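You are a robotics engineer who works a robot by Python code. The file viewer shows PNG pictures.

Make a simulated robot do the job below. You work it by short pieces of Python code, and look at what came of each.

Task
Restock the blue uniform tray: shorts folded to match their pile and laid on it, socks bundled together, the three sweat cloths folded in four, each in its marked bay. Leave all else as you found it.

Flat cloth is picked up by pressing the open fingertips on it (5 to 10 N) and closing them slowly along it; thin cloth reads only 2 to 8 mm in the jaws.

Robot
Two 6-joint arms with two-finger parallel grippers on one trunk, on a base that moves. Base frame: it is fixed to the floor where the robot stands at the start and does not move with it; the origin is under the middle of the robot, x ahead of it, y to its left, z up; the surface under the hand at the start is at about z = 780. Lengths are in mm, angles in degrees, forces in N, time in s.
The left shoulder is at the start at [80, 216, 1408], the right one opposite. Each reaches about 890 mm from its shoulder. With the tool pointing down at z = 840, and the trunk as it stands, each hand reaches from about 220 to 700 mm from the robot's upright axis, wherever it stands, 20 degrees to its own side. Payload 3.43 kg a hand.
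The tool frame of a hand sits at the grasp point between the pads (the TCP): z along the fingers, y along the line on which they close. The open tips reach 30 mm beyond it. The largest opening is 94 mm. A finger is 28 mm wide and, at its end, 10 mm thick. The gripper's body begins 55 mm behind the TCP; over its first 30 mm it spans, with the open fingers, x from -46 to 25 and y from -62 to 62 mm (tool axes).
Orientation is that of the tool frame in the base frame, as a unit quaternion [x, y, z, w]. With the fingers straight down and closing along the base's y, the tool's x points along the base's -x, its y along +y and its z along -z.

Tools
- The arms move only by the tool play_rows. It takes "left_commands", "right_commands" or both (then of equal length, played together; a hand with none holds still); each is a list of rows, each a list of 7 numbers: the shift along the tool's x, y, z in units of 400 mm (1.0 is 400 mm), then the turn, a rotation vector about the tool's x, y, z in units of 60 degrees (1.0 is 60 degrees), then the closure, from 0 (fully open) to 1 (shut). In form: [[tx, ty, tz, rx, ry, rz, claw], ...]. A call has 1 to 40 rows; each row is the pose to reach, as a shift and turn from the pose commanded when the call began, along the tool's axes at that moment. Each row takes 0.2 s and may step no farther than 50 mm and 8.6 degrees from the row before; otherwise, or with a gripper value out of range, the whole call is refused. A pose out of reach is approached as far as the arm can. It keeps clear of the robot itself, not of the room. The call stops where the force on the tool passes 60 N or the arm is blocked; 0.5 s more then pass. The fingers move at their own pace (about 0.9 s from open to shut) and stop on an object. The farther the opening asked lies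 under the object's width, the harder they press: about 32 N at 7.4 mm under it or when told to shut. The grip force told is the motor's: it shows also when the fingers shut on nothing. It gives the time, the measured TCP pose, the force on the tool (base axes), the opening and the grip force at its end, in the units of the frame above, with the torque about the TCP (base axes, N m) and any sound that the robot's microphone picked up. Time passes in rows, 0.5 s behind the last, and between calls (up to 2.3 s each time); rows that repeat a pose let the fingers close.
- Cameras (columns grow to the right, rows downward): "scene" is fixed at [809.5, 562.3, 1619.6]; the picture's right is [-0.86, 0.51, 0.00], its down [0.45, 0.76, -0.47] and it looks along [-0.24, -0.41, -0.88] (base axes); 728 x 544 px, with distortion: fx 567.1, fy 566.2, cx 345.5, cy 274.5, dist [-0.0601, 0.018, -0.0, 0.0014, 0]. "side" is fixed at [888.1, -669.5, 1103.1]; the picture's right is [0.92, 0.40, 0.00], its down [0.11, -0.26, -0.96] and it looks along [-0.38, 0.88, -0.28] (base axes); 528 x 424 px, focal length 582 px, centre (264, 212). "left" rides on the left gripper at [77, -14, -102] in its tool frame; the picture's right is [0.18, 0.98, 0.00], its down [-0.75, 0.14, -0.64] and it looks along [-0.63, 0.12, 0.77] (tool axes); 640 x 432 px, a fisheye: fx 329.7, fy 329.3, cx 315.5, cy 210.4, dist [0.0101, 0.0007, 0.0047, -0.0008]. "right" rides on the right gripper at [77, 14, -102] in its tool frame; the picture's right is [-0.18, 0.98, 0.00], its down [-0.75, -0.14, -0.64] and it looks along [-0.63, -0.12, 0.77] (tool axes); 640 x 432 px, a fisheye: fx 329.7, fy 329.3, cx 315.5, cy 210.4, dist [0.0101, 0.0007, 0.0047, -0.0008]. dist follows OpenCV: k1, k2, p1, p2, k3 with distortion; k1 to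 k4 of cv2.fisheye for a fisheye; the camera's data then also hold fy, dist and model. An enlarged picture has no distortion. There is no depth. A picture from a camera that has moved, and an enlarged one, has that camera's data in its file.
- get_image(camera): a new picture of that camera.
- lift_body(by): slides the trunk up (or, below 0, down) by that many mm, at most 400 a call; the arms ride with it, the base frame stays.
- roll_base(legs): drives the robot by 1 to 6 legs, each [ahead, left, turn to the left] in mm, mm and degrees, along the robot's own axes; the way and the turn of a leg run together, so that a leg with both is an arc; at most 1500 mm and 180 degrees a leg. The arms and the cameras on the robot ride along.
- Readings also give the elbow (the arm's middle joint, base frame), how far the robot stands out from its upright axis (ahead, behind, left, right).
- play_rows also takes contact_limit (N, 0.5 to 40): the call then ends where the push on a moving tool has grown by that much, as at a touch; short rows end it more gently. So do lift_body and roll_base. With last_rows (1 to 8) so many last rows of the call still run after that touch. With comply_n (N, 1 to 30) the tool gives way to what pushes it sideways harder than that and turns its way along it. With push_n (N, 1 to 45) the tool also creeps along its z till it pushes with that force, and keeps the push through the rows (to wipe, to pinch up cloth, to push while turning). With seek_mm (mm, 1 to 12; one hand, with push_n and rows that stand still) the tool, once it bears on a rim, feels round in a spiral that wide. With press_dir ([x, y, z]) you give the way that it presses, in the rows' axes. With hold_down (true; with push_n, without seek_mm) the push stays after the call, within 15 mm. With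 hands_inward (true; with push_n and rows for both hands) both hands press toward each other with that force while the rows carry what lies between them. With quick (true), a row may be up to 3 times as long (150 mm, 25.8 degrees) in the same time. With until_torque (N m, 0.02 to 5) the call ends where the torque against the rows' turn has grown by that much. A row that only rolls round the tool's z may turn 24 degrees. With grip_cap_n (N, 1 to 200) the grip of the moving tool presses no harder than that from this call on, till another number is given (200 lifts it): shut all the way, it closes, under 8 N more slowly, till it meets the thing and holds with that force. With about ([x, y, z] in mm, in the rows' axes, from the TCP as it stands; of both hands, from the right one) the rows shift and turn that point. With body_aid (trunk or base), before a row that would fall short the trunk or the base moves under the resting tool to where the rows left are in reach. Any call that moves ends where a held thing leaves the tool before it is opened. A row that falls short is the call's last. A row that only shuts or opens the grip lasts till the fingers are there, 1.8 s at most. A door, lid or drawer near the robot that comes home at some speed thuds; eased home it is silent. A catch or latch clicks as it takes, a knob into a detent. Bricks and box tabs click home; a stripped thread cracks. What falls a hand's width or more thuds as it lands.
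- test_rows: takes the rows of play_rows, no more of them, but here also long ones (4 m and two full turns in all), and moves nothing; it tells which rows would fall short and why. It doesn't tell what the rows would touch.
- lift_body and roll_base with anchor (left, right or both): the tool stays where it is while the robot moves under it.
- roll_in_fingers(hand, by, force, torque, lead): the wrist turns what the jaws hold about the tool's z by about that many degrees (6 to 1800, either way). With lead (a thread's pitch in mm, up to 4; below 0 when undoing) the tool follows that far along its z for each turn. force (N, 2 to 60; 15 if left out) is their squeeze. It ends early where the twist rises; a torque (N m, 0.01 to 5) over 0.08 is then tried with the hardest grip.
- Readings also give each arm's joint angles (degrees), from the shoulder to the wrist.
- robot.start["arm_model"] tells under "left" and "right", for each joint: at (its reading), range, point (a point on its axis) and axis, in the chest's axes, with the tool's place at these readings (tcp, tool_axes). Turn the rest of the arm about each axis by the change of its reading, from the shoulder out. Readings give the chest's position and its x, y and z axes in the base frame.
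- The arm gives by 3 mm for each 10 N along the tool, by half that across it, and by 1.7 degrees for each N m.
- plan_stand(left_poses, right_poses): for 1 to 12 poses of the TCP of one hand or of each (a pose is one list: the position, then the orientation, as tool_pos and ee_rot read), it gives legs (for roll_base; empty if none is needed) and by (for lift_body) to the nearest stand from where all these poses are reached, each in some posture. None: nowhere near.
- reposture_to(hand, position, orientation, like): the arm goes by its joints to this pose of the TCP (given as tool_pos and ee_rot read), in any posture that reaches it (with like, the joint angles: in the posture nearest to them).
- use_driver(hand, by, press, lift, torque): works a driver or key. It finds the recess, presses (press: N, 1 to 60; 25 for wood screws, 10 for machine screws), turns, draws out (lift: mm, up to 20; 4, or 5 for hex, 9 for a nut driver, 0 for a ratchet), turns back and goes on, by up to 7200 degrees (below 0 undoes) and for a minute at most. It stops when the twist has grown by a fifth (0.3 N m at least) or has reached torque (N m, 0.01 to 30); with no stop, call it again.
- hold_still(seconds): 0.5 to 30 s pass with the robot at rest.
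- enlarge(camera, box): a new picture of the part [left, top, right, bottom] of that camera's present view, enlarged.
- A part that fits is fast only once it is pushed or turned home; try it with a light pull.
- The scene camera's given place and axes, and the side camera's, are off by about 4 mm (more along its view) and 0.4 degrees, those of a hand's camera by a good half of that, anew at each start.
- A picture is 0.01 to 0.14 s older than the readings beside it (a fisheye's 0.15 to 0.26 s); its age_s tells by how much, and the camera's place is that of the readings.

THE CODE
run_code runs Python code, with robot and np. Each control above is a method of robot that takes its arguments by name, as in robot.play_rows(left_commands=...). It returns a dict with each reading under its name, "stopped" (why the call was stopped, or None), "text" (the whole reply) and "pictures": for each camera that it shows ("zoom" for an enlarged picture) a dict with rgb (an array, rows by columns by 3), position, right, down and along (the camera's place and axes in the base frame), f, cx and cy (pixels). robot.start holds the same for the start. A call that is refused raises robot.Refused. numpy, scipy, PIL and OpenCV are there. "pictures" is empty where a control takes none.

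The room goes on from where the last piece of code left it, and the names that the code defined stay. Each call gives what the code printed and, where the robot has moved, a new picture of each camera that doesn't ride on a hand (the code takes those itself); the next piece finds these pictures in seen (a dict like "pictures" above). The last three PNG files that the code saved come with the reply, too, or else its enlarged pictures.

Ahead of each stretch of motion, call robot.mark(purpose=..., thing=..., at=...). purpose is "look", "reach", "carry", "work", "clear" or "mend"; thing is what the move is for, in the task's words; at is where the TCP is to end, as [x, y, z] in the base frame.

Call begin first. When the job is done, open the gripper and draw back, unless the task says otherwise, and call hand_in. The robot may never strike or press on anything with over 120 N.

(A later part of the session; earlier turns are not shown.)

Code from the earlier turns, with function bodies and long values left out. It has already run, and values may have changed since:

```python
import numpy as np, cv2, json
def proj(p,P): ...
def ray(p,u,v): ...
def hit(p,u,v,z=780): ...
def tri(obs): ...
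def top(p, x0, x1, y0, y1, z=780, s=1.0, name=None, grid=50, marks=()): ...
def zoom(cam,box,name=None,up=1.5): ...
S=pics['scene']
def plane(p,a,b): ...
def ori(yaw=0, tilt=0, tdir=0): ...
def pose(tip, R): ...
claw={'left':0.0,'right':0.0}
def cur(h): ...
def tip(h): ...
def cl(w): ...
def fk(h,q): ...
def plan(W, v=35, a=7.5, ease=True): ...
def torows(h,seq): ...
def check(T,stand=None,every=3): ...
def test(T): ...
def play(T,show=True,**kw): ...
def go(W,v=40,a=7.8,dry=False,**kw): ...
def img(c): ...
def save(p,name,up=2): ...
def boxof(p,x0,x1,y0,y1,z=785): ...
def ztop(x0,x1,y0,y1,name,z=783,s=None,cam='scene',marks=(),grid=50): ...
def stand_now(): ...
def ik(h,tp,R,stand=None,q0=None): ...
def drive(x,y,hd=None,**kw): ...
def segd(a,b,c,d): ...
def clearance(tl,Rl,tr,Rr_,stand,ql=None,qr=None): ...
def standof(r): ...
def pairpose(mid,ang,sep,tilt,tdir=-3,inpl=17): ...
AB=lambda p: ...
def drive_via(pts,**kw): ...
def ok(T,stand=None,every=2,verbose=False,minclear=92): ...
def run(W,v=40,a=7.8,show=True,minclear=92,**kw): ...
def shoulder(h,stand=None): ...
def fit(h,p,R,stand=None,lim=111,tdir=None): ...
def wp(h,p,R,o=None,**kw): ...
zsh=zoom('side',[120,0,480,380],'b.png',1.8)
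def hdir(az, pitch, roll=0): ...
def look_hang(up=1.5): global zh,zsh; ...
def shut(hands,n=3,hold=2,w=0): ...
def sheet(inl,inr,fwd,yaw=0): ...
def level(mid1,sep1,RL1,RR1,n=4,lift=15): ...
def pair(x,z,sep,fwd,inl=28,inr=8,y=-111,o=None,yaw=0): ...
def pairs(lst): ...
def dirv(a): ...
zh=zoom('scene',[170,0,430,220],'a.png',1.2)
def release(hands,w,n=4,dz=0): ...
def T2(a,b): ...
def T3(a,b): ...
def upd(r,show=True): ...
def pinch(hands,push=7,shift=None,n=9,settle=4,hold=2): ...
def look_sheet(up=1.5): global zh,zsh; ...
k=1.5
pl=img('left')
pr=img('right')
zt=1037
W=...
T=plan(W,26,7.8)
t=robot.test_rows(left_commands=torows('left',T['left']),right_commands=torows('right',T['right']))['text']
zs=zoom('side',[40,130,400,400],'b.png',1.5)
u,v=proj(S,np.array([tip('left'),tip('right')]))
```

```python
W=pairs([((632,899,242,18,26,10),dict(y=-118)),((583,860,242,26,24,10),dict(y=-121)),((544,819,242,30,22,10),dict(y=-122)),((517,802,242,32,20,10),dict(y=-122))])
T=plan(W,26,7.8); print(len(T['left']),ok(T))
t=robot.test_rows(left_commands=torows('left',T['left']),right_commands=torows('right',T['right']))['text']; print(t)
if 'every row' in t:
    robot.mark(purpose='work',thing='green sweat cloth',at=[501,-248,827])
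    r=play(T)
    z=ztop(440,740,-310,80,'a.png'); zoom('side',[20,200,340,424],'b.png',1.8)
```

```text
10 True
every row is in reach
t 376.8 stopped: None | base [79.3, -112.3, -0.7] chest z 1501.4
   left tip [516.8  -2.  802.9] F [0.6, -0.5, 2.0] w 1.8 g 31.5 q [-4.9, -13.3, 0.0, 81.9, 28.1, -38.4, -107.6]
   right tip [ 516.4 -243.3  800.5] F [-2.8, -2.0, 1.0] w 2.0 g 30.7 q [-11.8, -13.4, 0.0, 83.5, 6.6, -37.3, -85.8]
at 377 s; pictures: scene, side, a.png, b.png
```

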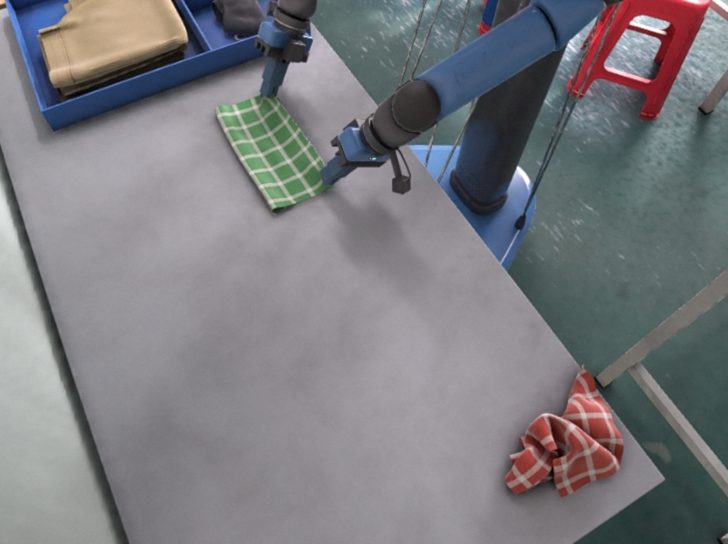

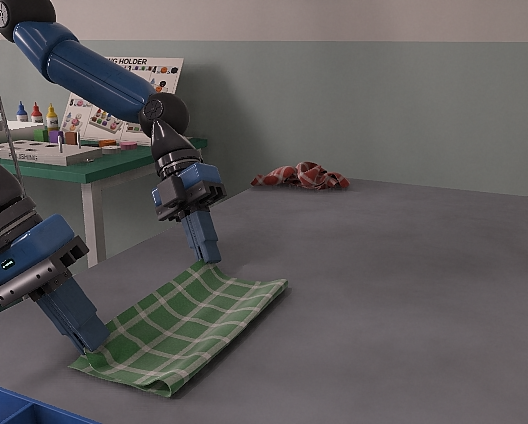

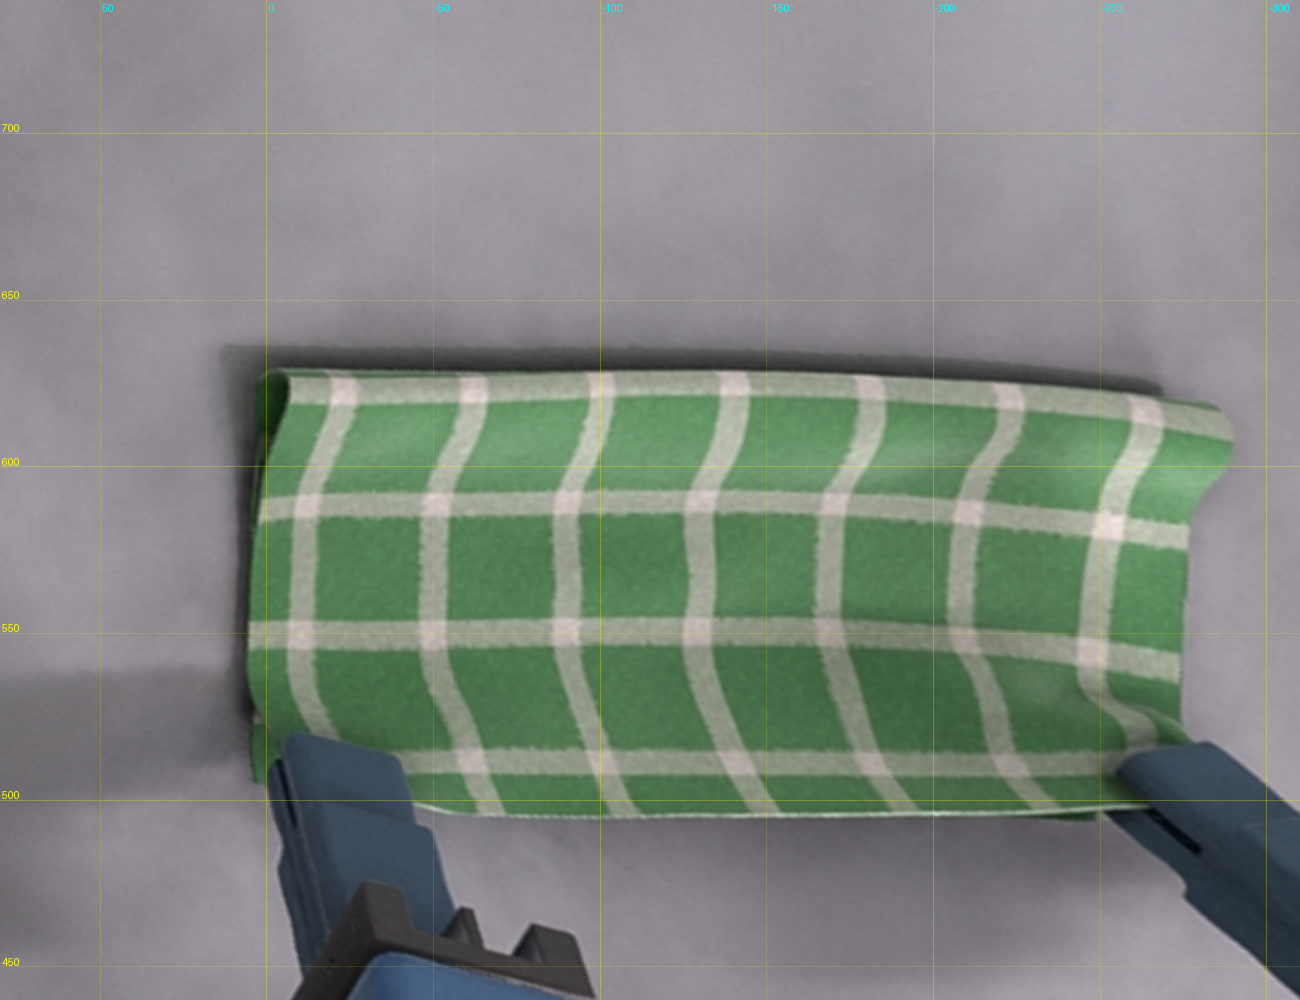

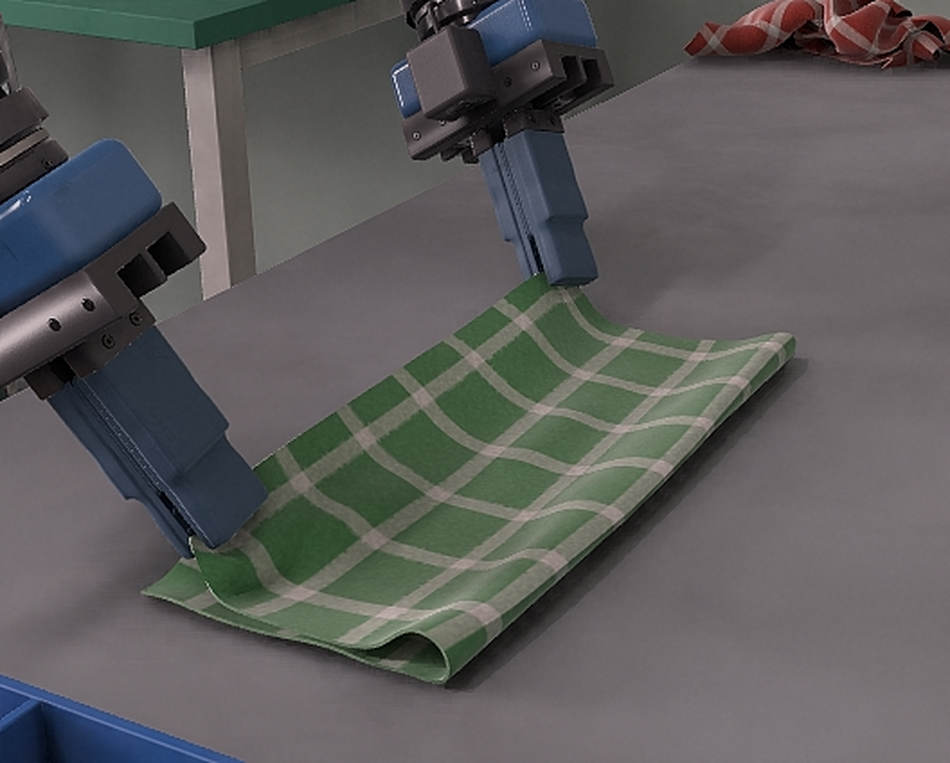

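```python
robot.mark(purpose='clear',thing='green sweat cloth',at=[562,-129,870])
r=release(['left','right'],22,3,1.5)
RL_,RR_=cur('left')[1],cur('right')[1]
W={'left':[((496,-1,819),RL_,30),((478,8,868),RL_,42),wp('left',(480,90,930),ori(-60,25,0),42),wp('left',(480,190,985),ori(-25,20,10),42)],
   'right':[((496,-244,817),RR_,30),((480,-244,866),RR_,45),((525,-190,880),ori(42,14,0),58),((562,-129,842),ori(0),62)]}
T=plan(W,40,7.8); print(len(T['left']),ok(T))
t=robot.test_rows(left_commands=torows('left',T['left']),right_commands=torows('right',T['right']))['text']; print(t)
if 'every row' in t:
    r=play(T)
    z=ztop(440,740,-310,80,'a.png'); zoom('side',[20,200,340,424],'b.png',1.8)
    pr=img('right'); top(pr,440,700,-310,50,z=785,s=3.3,name='c.png',grid=50)
```

```text
17 True
every row is in reach
t 381.6 stopped: None | base [79.3, -112.3, -0.7] chest z 1501.4
   left tip [479.7 189.8 985.4] F [1.3, 2.0, 0.6] w 41.8 g 0.1 q [18.2, -16.4, 0.0, 124.3, 2.4, -88.1, -42.2]
   right tip [ 562.  -129.3  841.8] F [-0.6, -0.2, 0.7] w 63.2 g 0.0 q [-27.2, 17.1, 0.0, 63.3, -0.1, -80.4, 26.8]
at 382 s; pictures: scene, side, a.png, b.png, c.png
```

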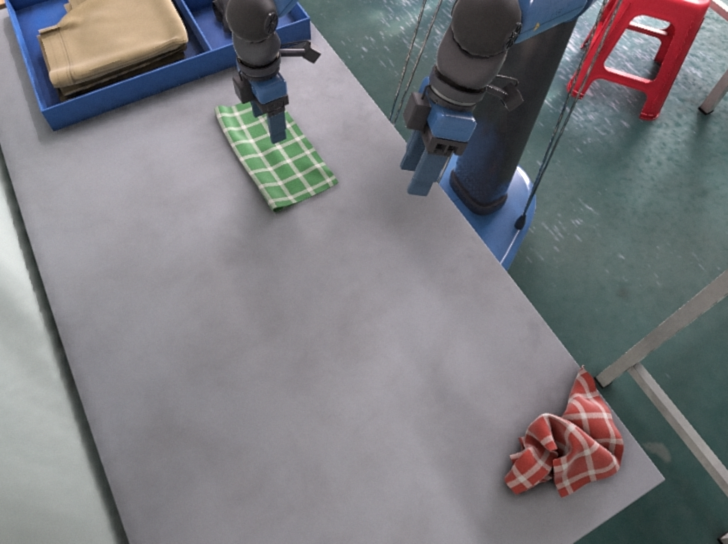

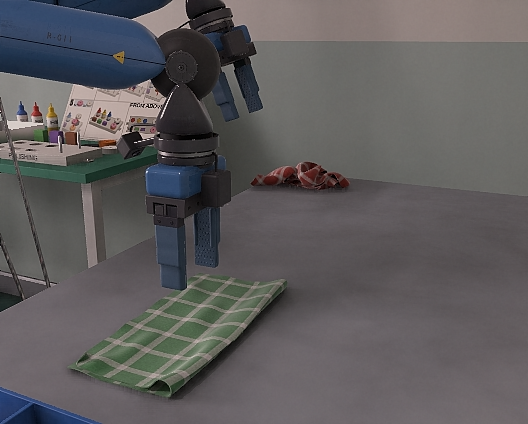

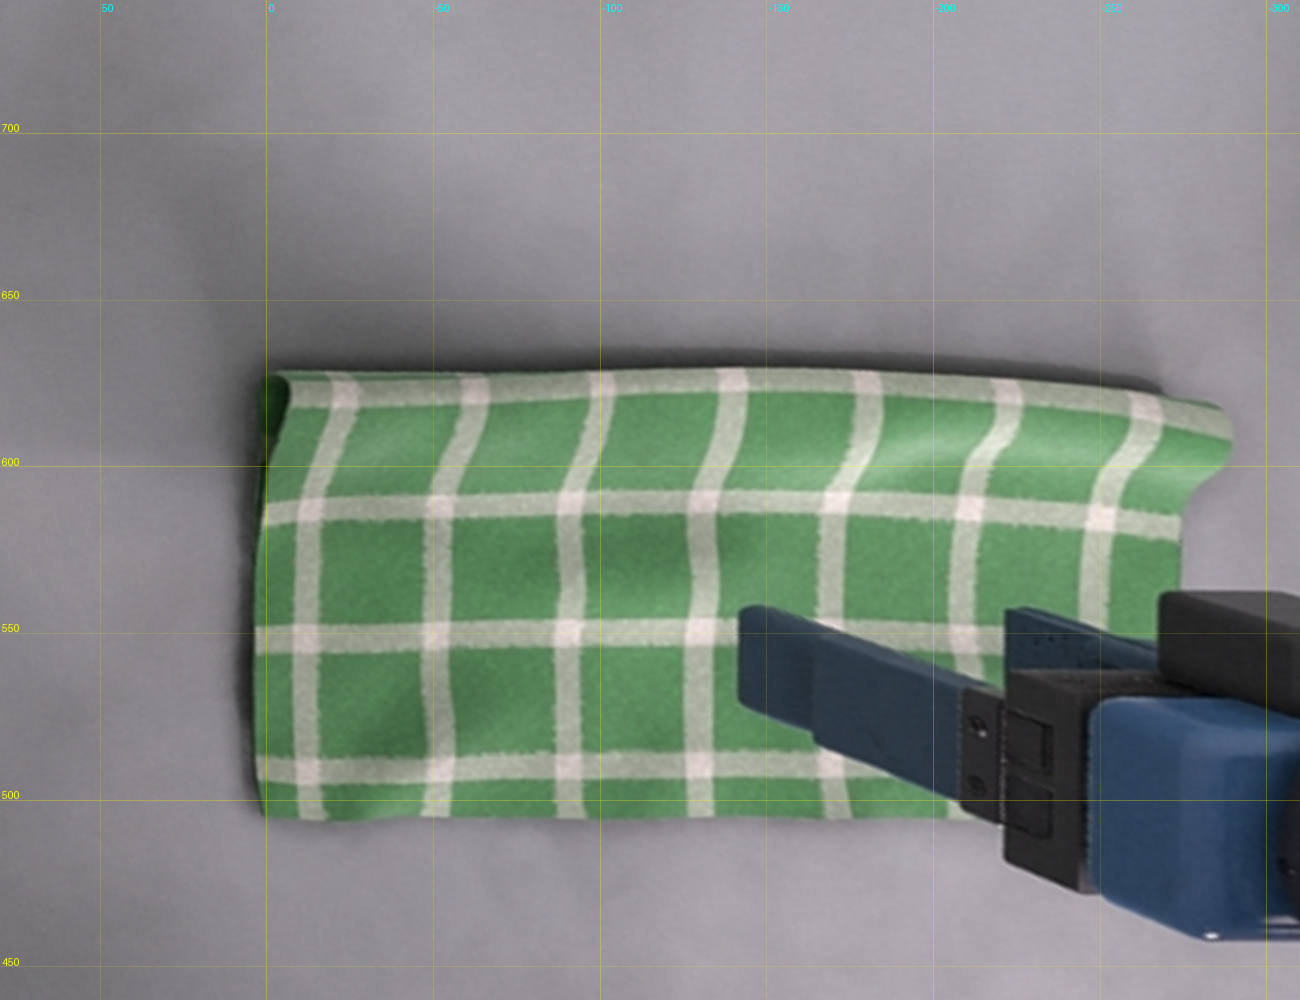

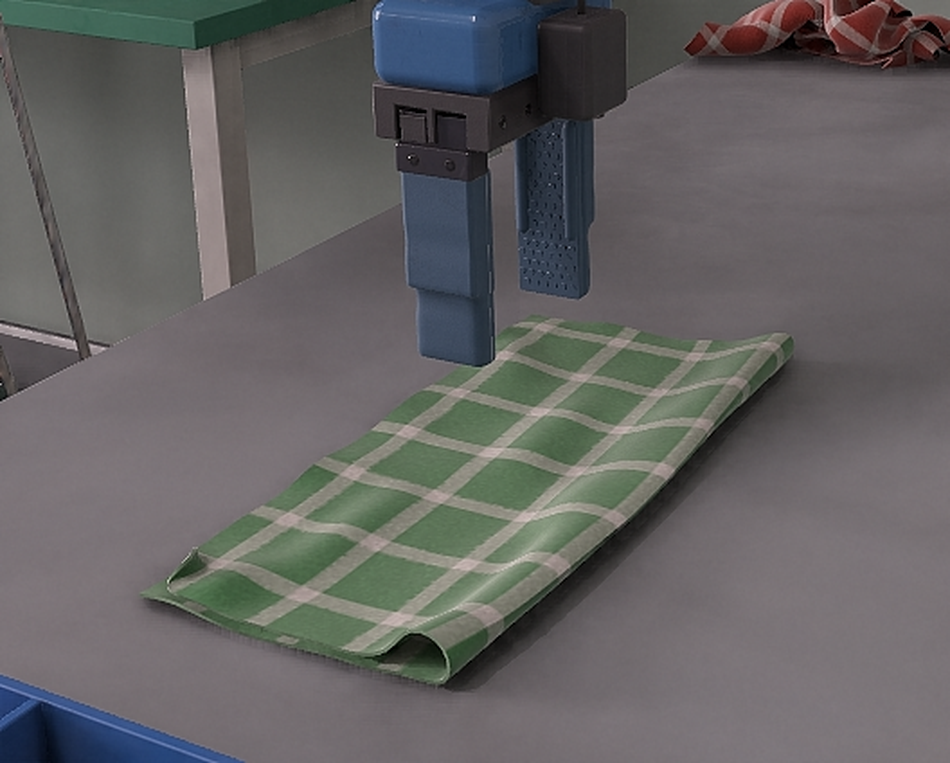

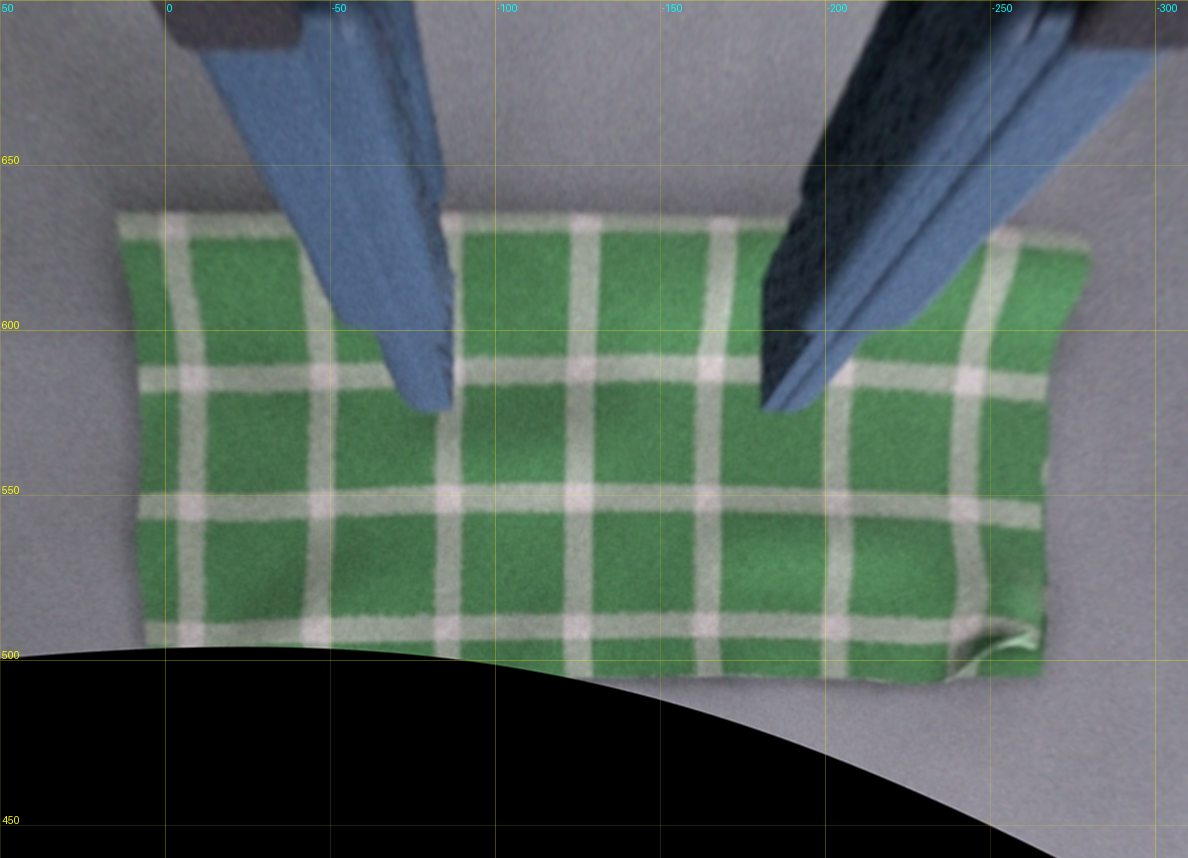

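```python
robot.mark(purpose='reach',thing='green sweat cloth',at=[562,-125,815])
r=run({'right':[((562,-125.5,805),ori(0),63),((562,-125.5,785.5),ori(0),63)]},v=22,show=False)
r=pinch(['right'],8,None,n=10,settle=3,hold=2)
zoom('side',[20,200,340,424],'b.png',1.8); pr=img('right'); save(pr,'c.png',1.5); z=ztop(440,740,-310,80,'a.png')
```

```text
t 386.8 stopped: None | base [79.3, -112.3, -0.7] chest z 1501.5
   left tip [478.9 190.4 984.9] F [1.4, 2.4, 0.6] w 41.8 g 0.0 q [18.2, -16.4, 0.0, 124.3, 2.4, -87.9, -42.2]
   right tip [ 563.7 -123.8  782.2] F [0.0, 1.6, 8.5] w 8.8 g 25.9 q [-27.8, 24.1, 0.0, 40.8, -0.2, -64.8, 27.4]
at 387 s; pictures: scene, side, b.png, c.png, a.png
```

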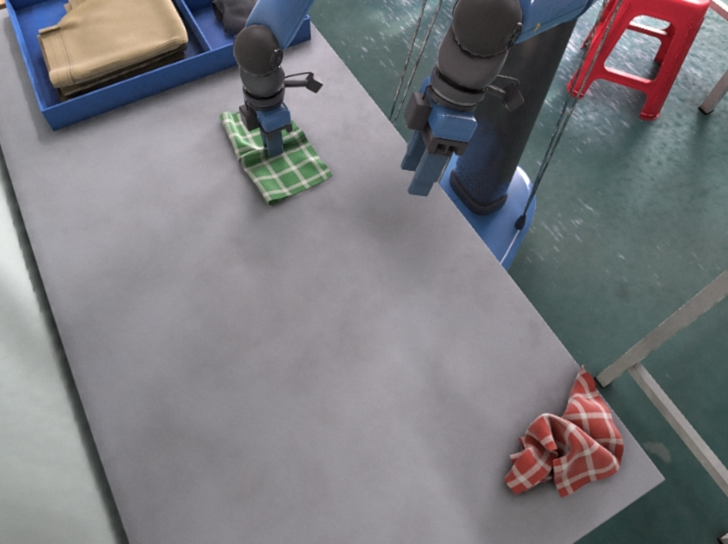

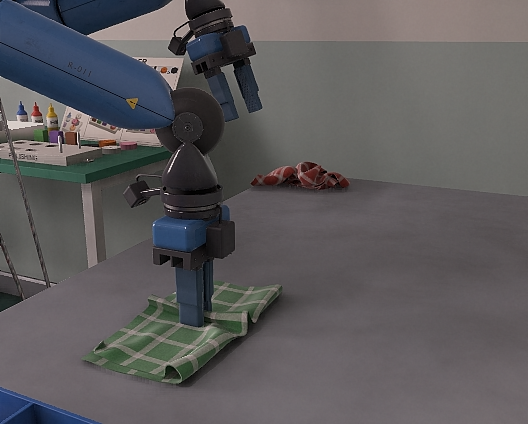

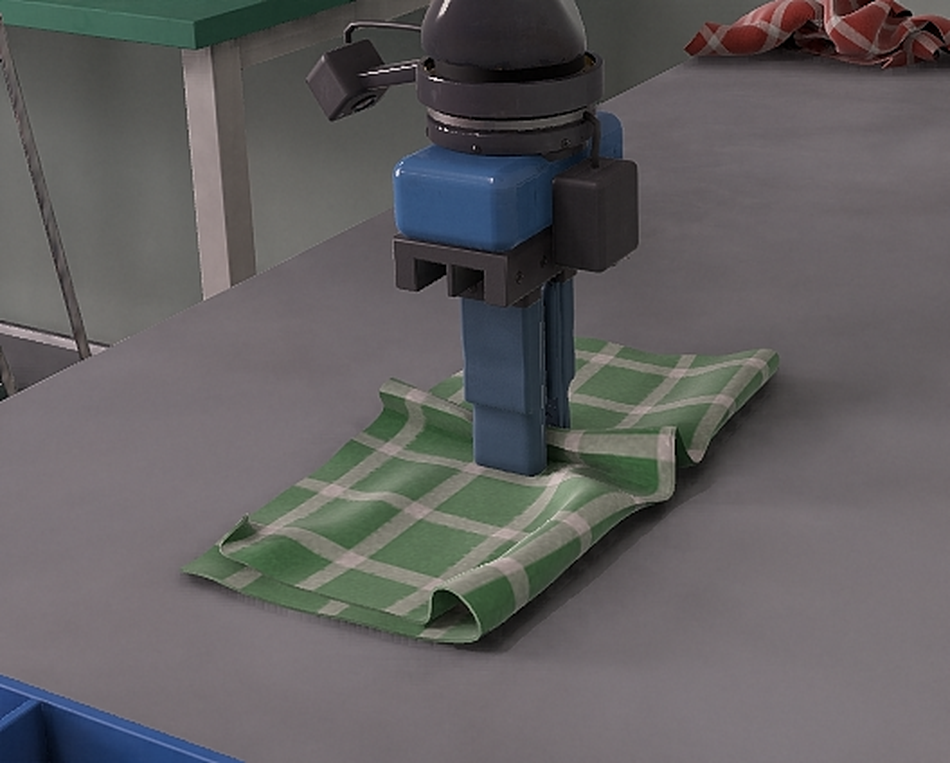

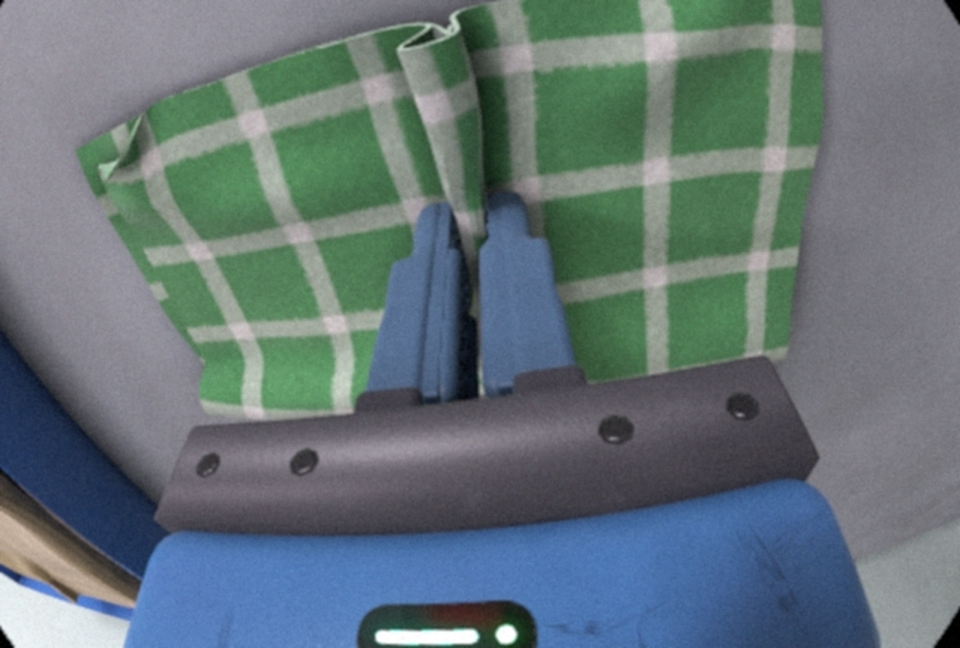

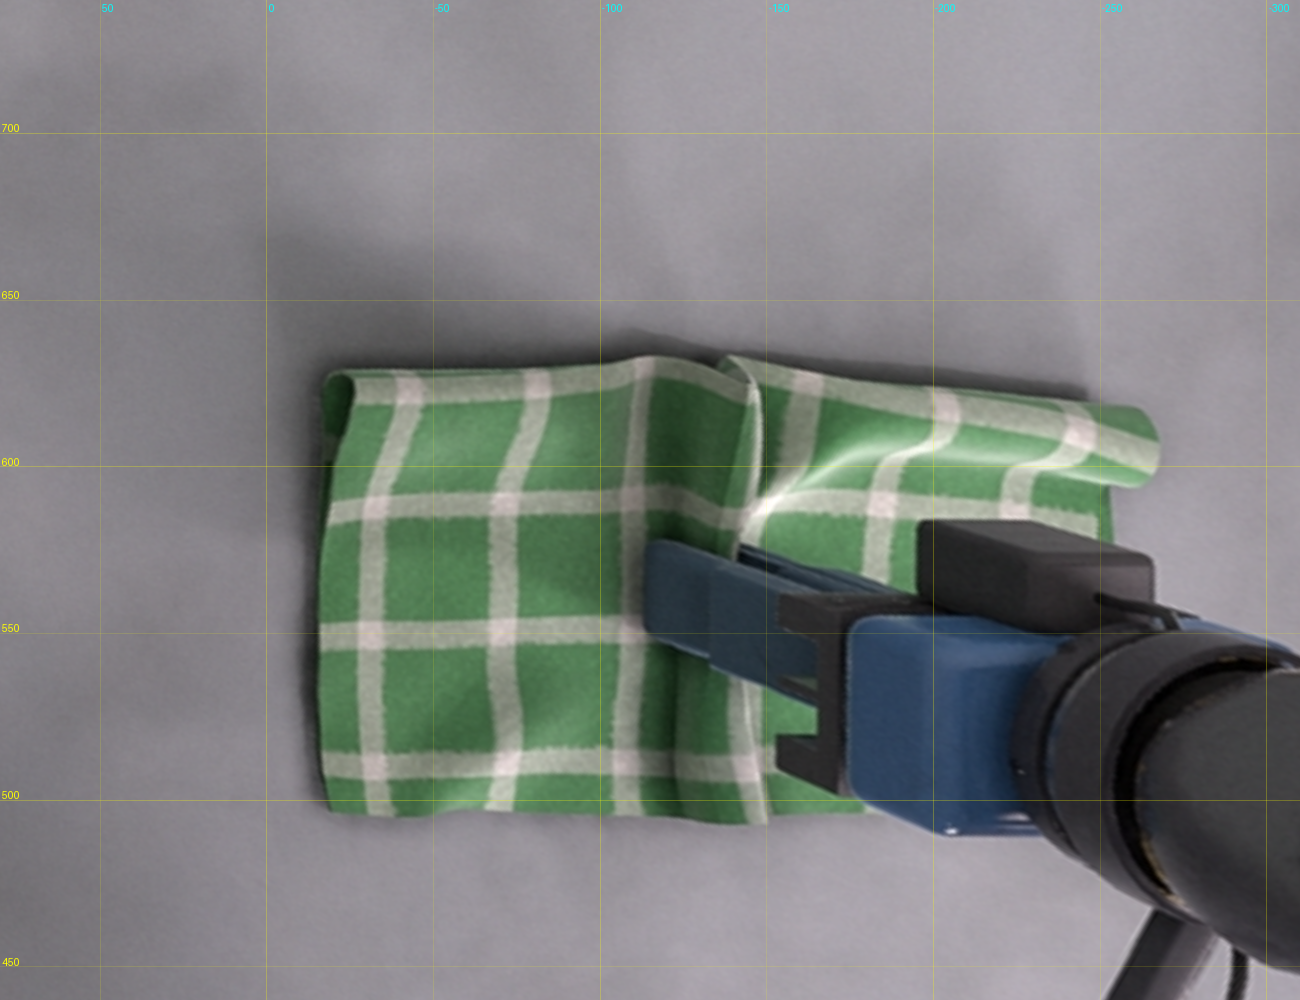

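```python
robot.mark(purpose='work',thing='green sweat cloth',at=[560,-127,862])
r=run({'right':[((561,-126,832),ori(0),None)]},v=12)
zoom('side',[20,200,340,424],'b.png',1.8); pr=img('right'); save(pr,'c.png',1.5)
```

```text
t 388.5 stopped: None | base [79.3, -112.3, -0.7] chest z 1501.4
   left tip [479.4 190.2 984.8] F [0.8, 2.7, 0.3] w 41.8 g 0.0 q [18.2, -16.4, 0.0, 124.3, 2.4, -88.0, -42.2]
   right tip [ 559.7 -127.6  829.8] F [0.5, -1.1, 0.7] w 3.8 g 9.8 q [-27.5, 17.8, 0.0, 60.1, 0.0, -78.2, 26.5]
at 389 s; pictures: scene, side, b.png, c.png
```

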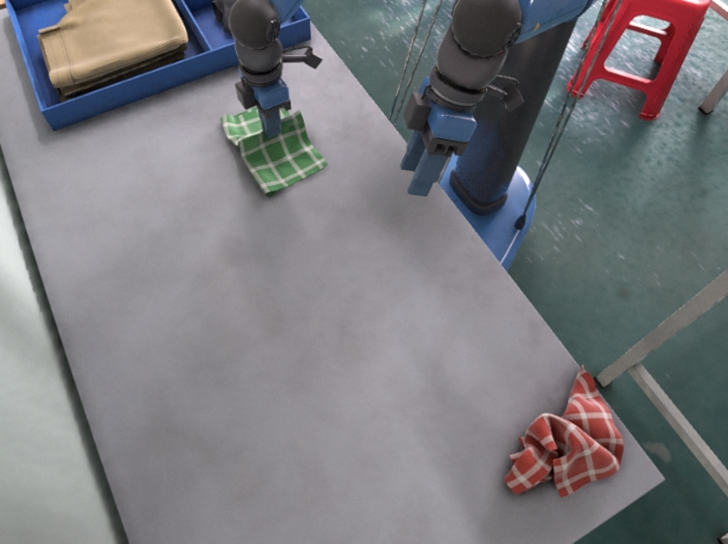

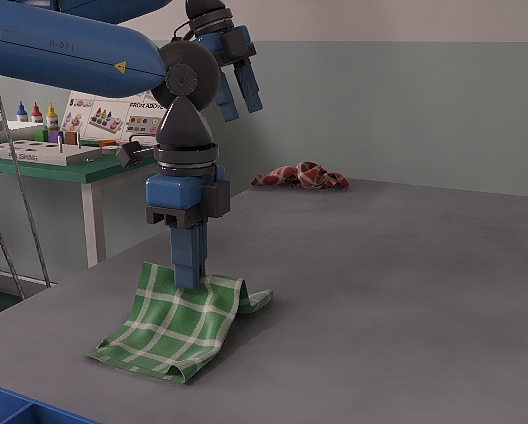

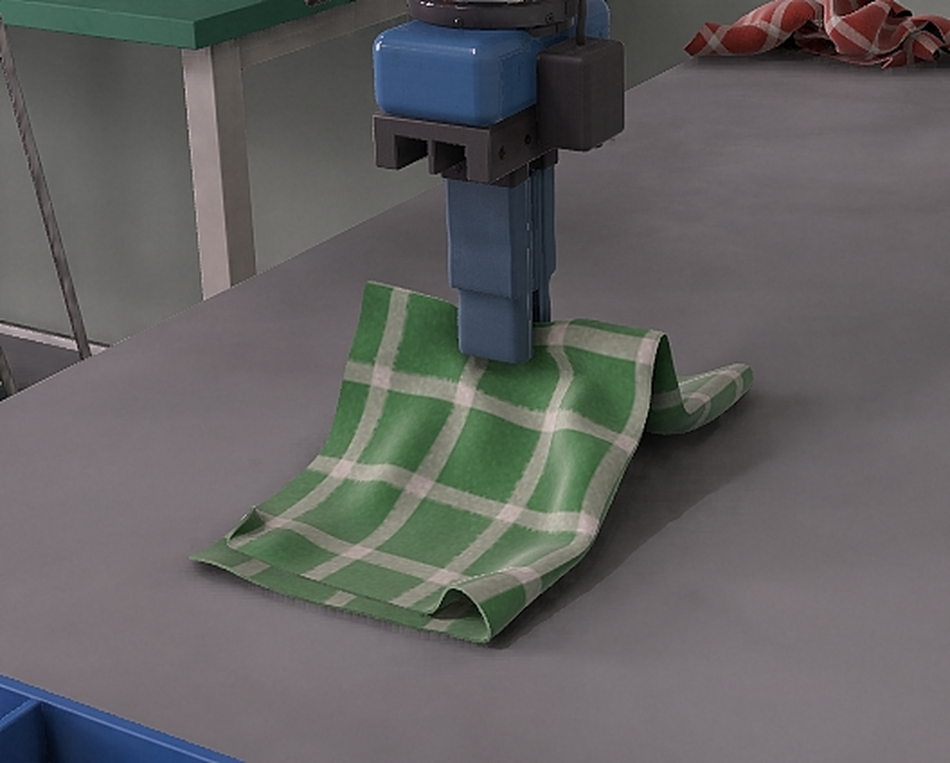

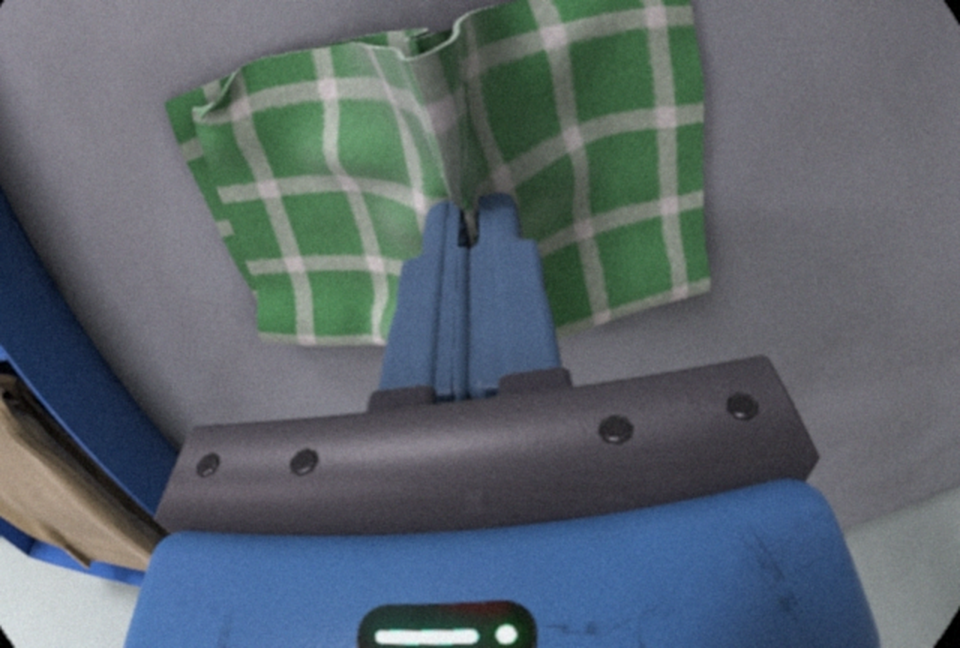

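```python
zoom('right',[210,0,390,120],'a.png',1.5)
z=ztop(460,680,-280,10,'c.png')
pl=img('left'); save(pl,'b.png',1.5)
```

```text
at 389 s; pictures: a.png, c.png, b.png
```

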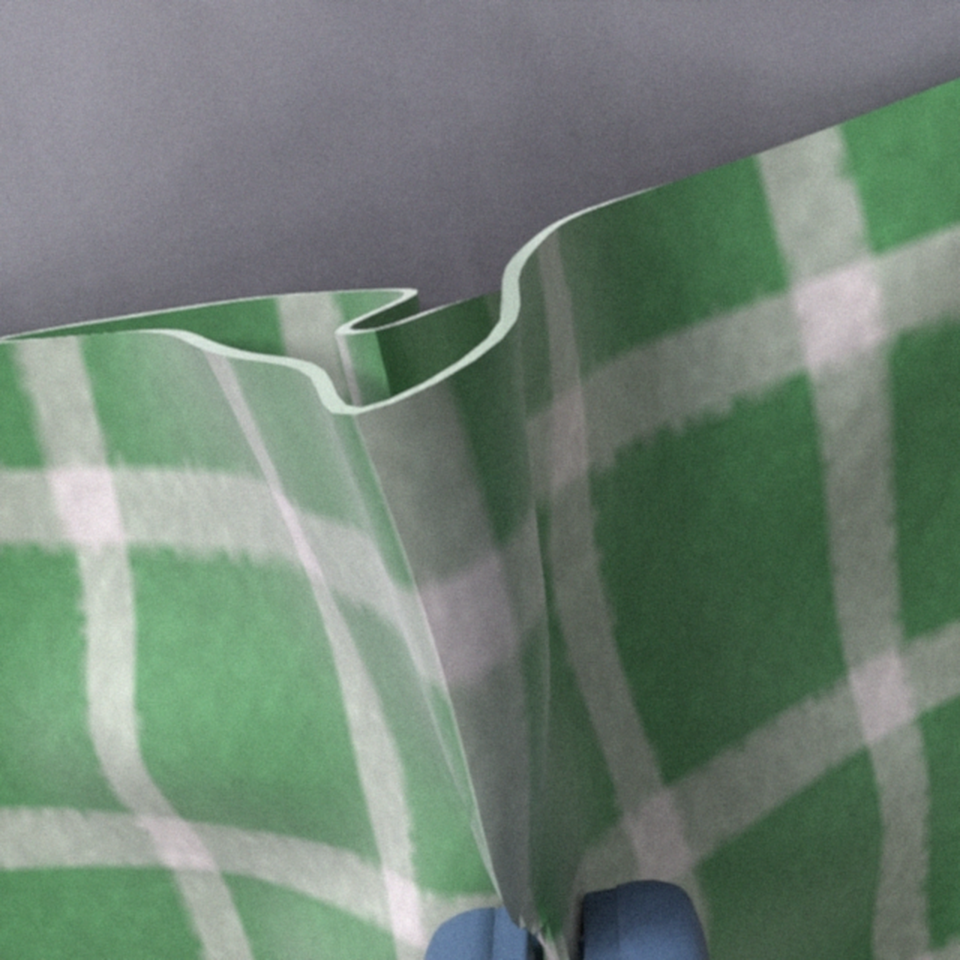

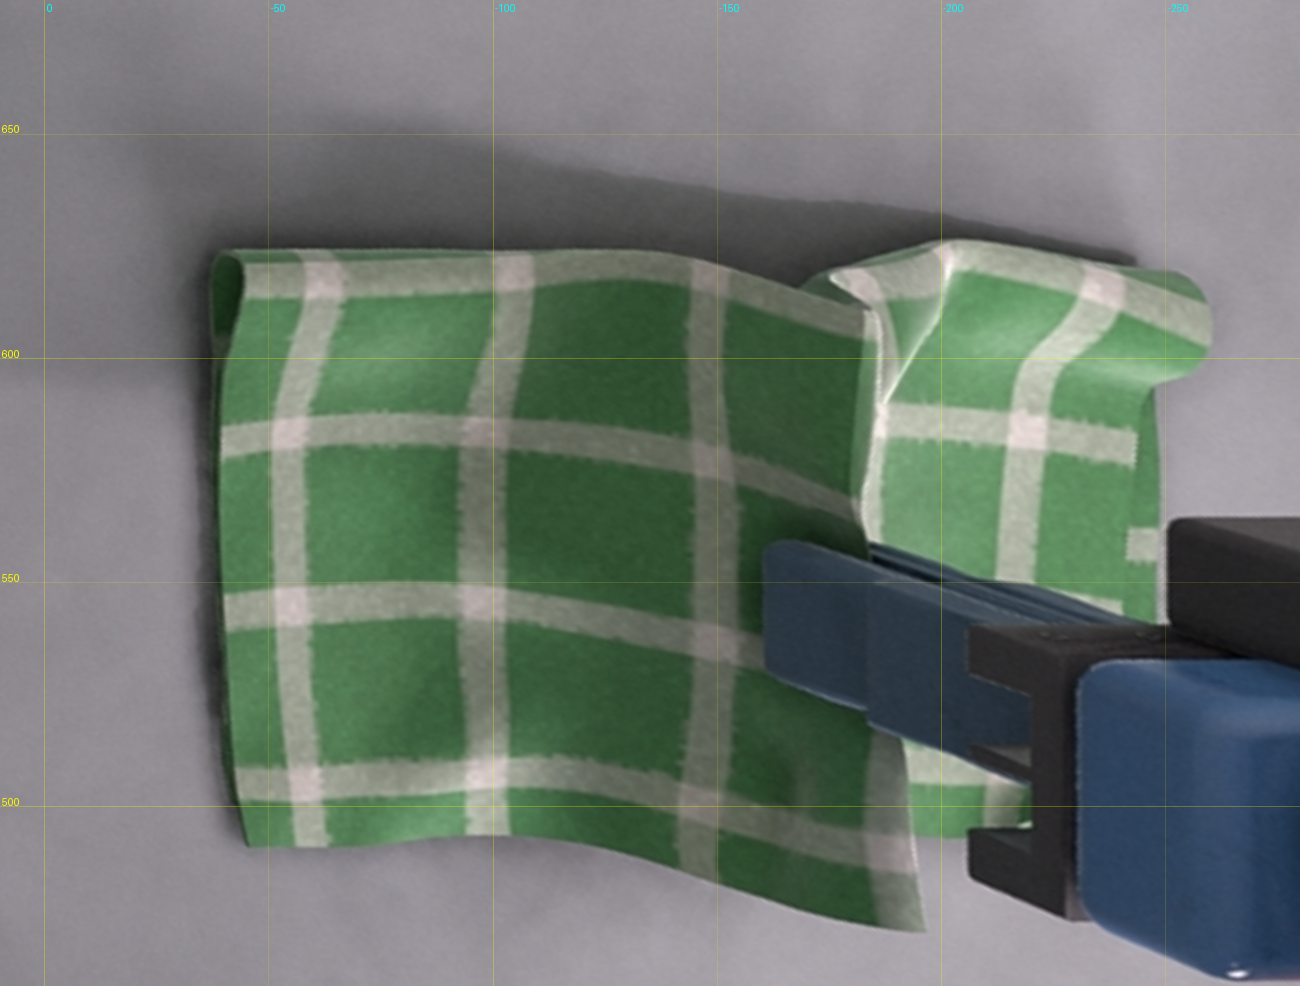

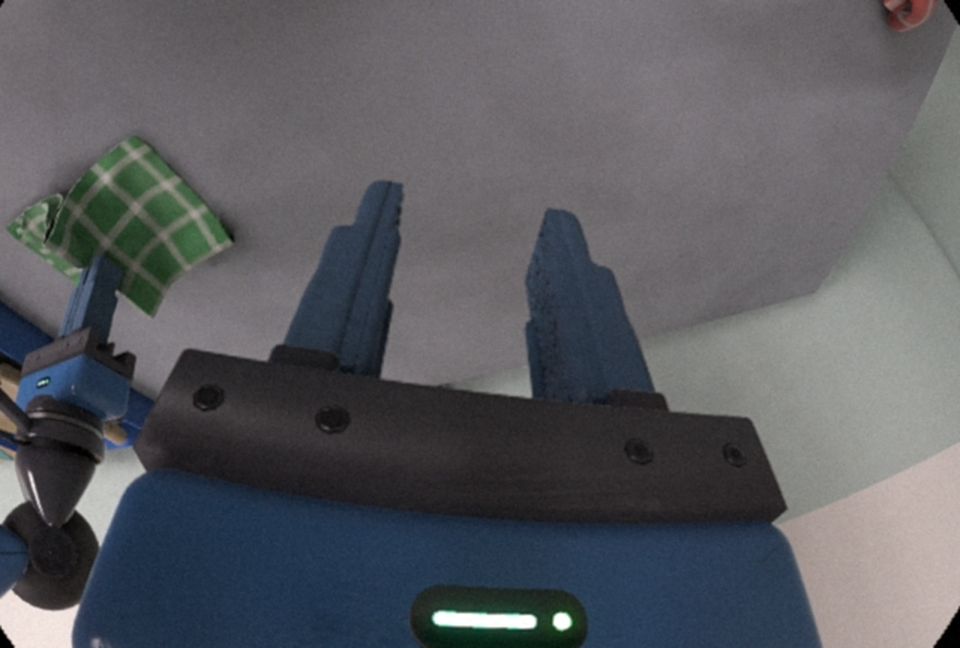

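```python
g=robot.get_image(camera='right'); print(g['text'][:700])
print(r['text'])
```

```text
taken
time_s: 388.5
left_tool_pos: [469.3, 188.4, 1013.0]
left_ee_rot: [0.213, 0.961, 0.067, 0.16]
left_ft_force: [0.8, 2.7, 0.3]
left_torque: [-0.4, 0.15, -0.35]
left_width: 41.8
left_grip_force: 0.0
left_joint angles: [18.2, -16.4, 0.0, 124.3, 2.4, -88.0, -42.2]
left_elbow: [101.0, 81.0, 1144.0]
right_tool_pos: [559.9, -127.5, 859.8]
right_ee_rot: [-0.003, 1.0, -0.001, -0.003]
right_ft_force: [0.5, -1.1, 0.7]
right_torque: [0.28, 0.16, 0.04]
right_width: 3.8
right_grip_force: 9.8
right_joint angles: [-27.5, 17.8, 0.0, 60.1, 0.0, -78.2, 26.5]
right_elbow: [291.0, -264.0, 1168.0]
right joints allow a turn about the tool's z of: [140.0, -190.0]
trunk travel left (down, up): [-833.0, 7.0]
robot x, y, heading: [79.3, -112.3, -0.7]
stands out: [530.0, 380.0, 380.0, 370.0]
chest position: [83.0, -113.6, 1501.4]
chest axes: [[0.9999, -0.0106, -0.0001], [0.0106, 0.9999, -0.0002], [0.0001, 0.0002, 1.0]]
at 389 s; pictures: none, as the robot has not moved
```

```python
def pinch(hands,push=7,shift=None,n=9,settle=4,hold=2,last=16):
    T={}
    for h in hands:
        p,R=cur(h); c0=claw[h]; d=np.zeros(3) if shift is None or h not in shift else np.array(shift[h],float)
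        c9=cl(last)
        T[h]=[(p,R,c0)]*settle+[(p+d*(i+1)/n,R,c0+(c9-c0)*(i+1)/n) for i in range(n)]+[(p+d,R,1.0)]*(hold+1)
    return play(T,push_n=push)
def go(W,v=40,a=7.8,minclear=92,**kw):
    T=plan(W,v,a)
    if not ok(T,minclear=minclear): raise RuntimeError('model: path not run')
    t=robot.test_rows(**{h+'_commands':torows(h,T[h][:40]) for h in T})['text']
    if 'every row' not in t: raise RuntimeError(t)
    return play(T,**kw)
RL0=cur('left')[1]
W={'left':[((490,170,970),RL0,30),((505,130,940),ori(-20,16,0),20),((530,70,900),ori(-12,10,-40),12),((555,-10,850),ori(-4,6,-90),10),((560,-48,812),ori(0,4,-90),10)],
   'right':[((560,-128,812),None,0),((560,-128,811),None,26),((560,-132,842),None,26),((560,-195,842),ori(0,3,90),14),((560,-228,812),ori(0,4,90),10)]}
T=plan(W,34,7.8); print(len(T['left']),ok(T,verbose=True))
print(robot.test_rows(**{h+'_commands':torows(h,T[h][:40]) for h in T})['text'])
```

```text
0 [ 15.3 -16.2   0.  122.5   1.5 -86.4 -39.5] [-27.4  18.9   0.   55.8   0.1 -75.1  26.5] 319.0
2 [  6.7 -12.6   0.  114.    1.6 -85.4 -26.2] [-27.4  19.4   0.   54.    0.1 -73.8  26.5] 271.0
4 [  1.4  -5.1   0.  101.8   6.2 -87.8 -13.9] [-27.1  17.    0.   62.9   0.1 -80.4  26.1] 224.0
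6 [ -6.5   2.3   0.   88.7   5.7 -87.4  -0.9] [-23.6  14.4   0.   67.2   1.1 -81.4  22.6] 199.0
8 [-13.2   8.8   0.   74.5   5.7 -82.   10.1] [-16.5  11.    0.   71.3   3.2 -81.5  15.5] 198.0
10 [-18.   12.8   0.   63.7   3.9 -75.3  17.6] [-12.7  11.3   0.   65.8   4.  -76.3  11.2] 193.0
11 True
every row is in reach
at 389 s; pictures: scene, side
```

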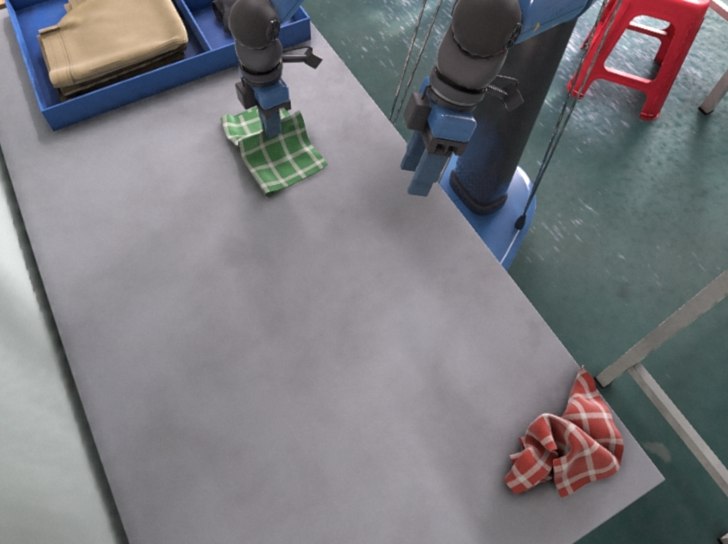

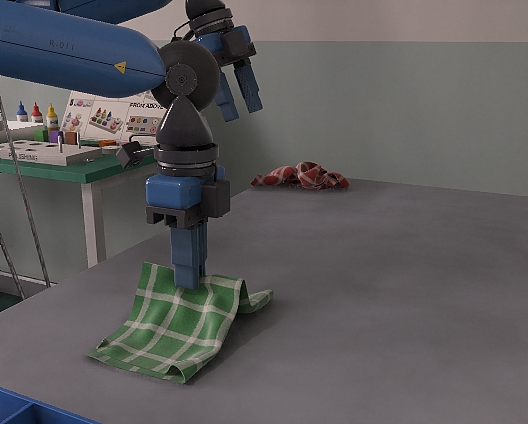

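```python
robot.mark(purpose='mend',thing='green sweat cloth',at=[560,-228,842])
p,R=cur('right')
r=play({'right':[(p+[0,0,-8],R,1.0),(p+[0,0,-17],R,cl(14)),(p+[0,0,-19],R,cl(28)),(p+[0,0,-19],R,cl(28))]},show=False)
W={'left':[((505,130,940),ori(-20,16,0),20),((530,70,900),ori(-12,10,-40),12),((555,-10,850),ori(-4,6,-90),10),((560,-48,812),ori(0,4,-90),10)],
   'right':[((560,-130,845),None,28),((560,-160,852),ori(0,2,90),22),((560,-205,840),ori(0,3,90),14),((560,-228,812),ori(0,4,90),10)]}
r=go(W,v=36)
z=ztop(460,680,-300,20,'a.png'); zoom('side',[20,200,340,424],'b.png',1.8)
pr=img('right'); top(pr,460,680,-300,20,z=785,s=3.6,name='c.png',grid=50)
```

```text
t 392.0 stopped: None | base [79.3, -112.3, -0.7] chest z 1501.4
   left tip [560.1 -48.3 812.3] F [1.1, 1.3, 0.2] w 10.4 g 0.1 q [-18.0, 12.8, 0.0, 63.8, 3.8, -75.5, 17.6]
   right tip [ 559.6 -227.6  811.5] F [-0.4, 0.3, 1.1] w 10.8 g 0.1 q [-12.9, 11.0, 0.0, 66.2, 3.9, -76.0, 11.7]
at 392 s; pictures: scene, side, a.png, b.png, c.png
```

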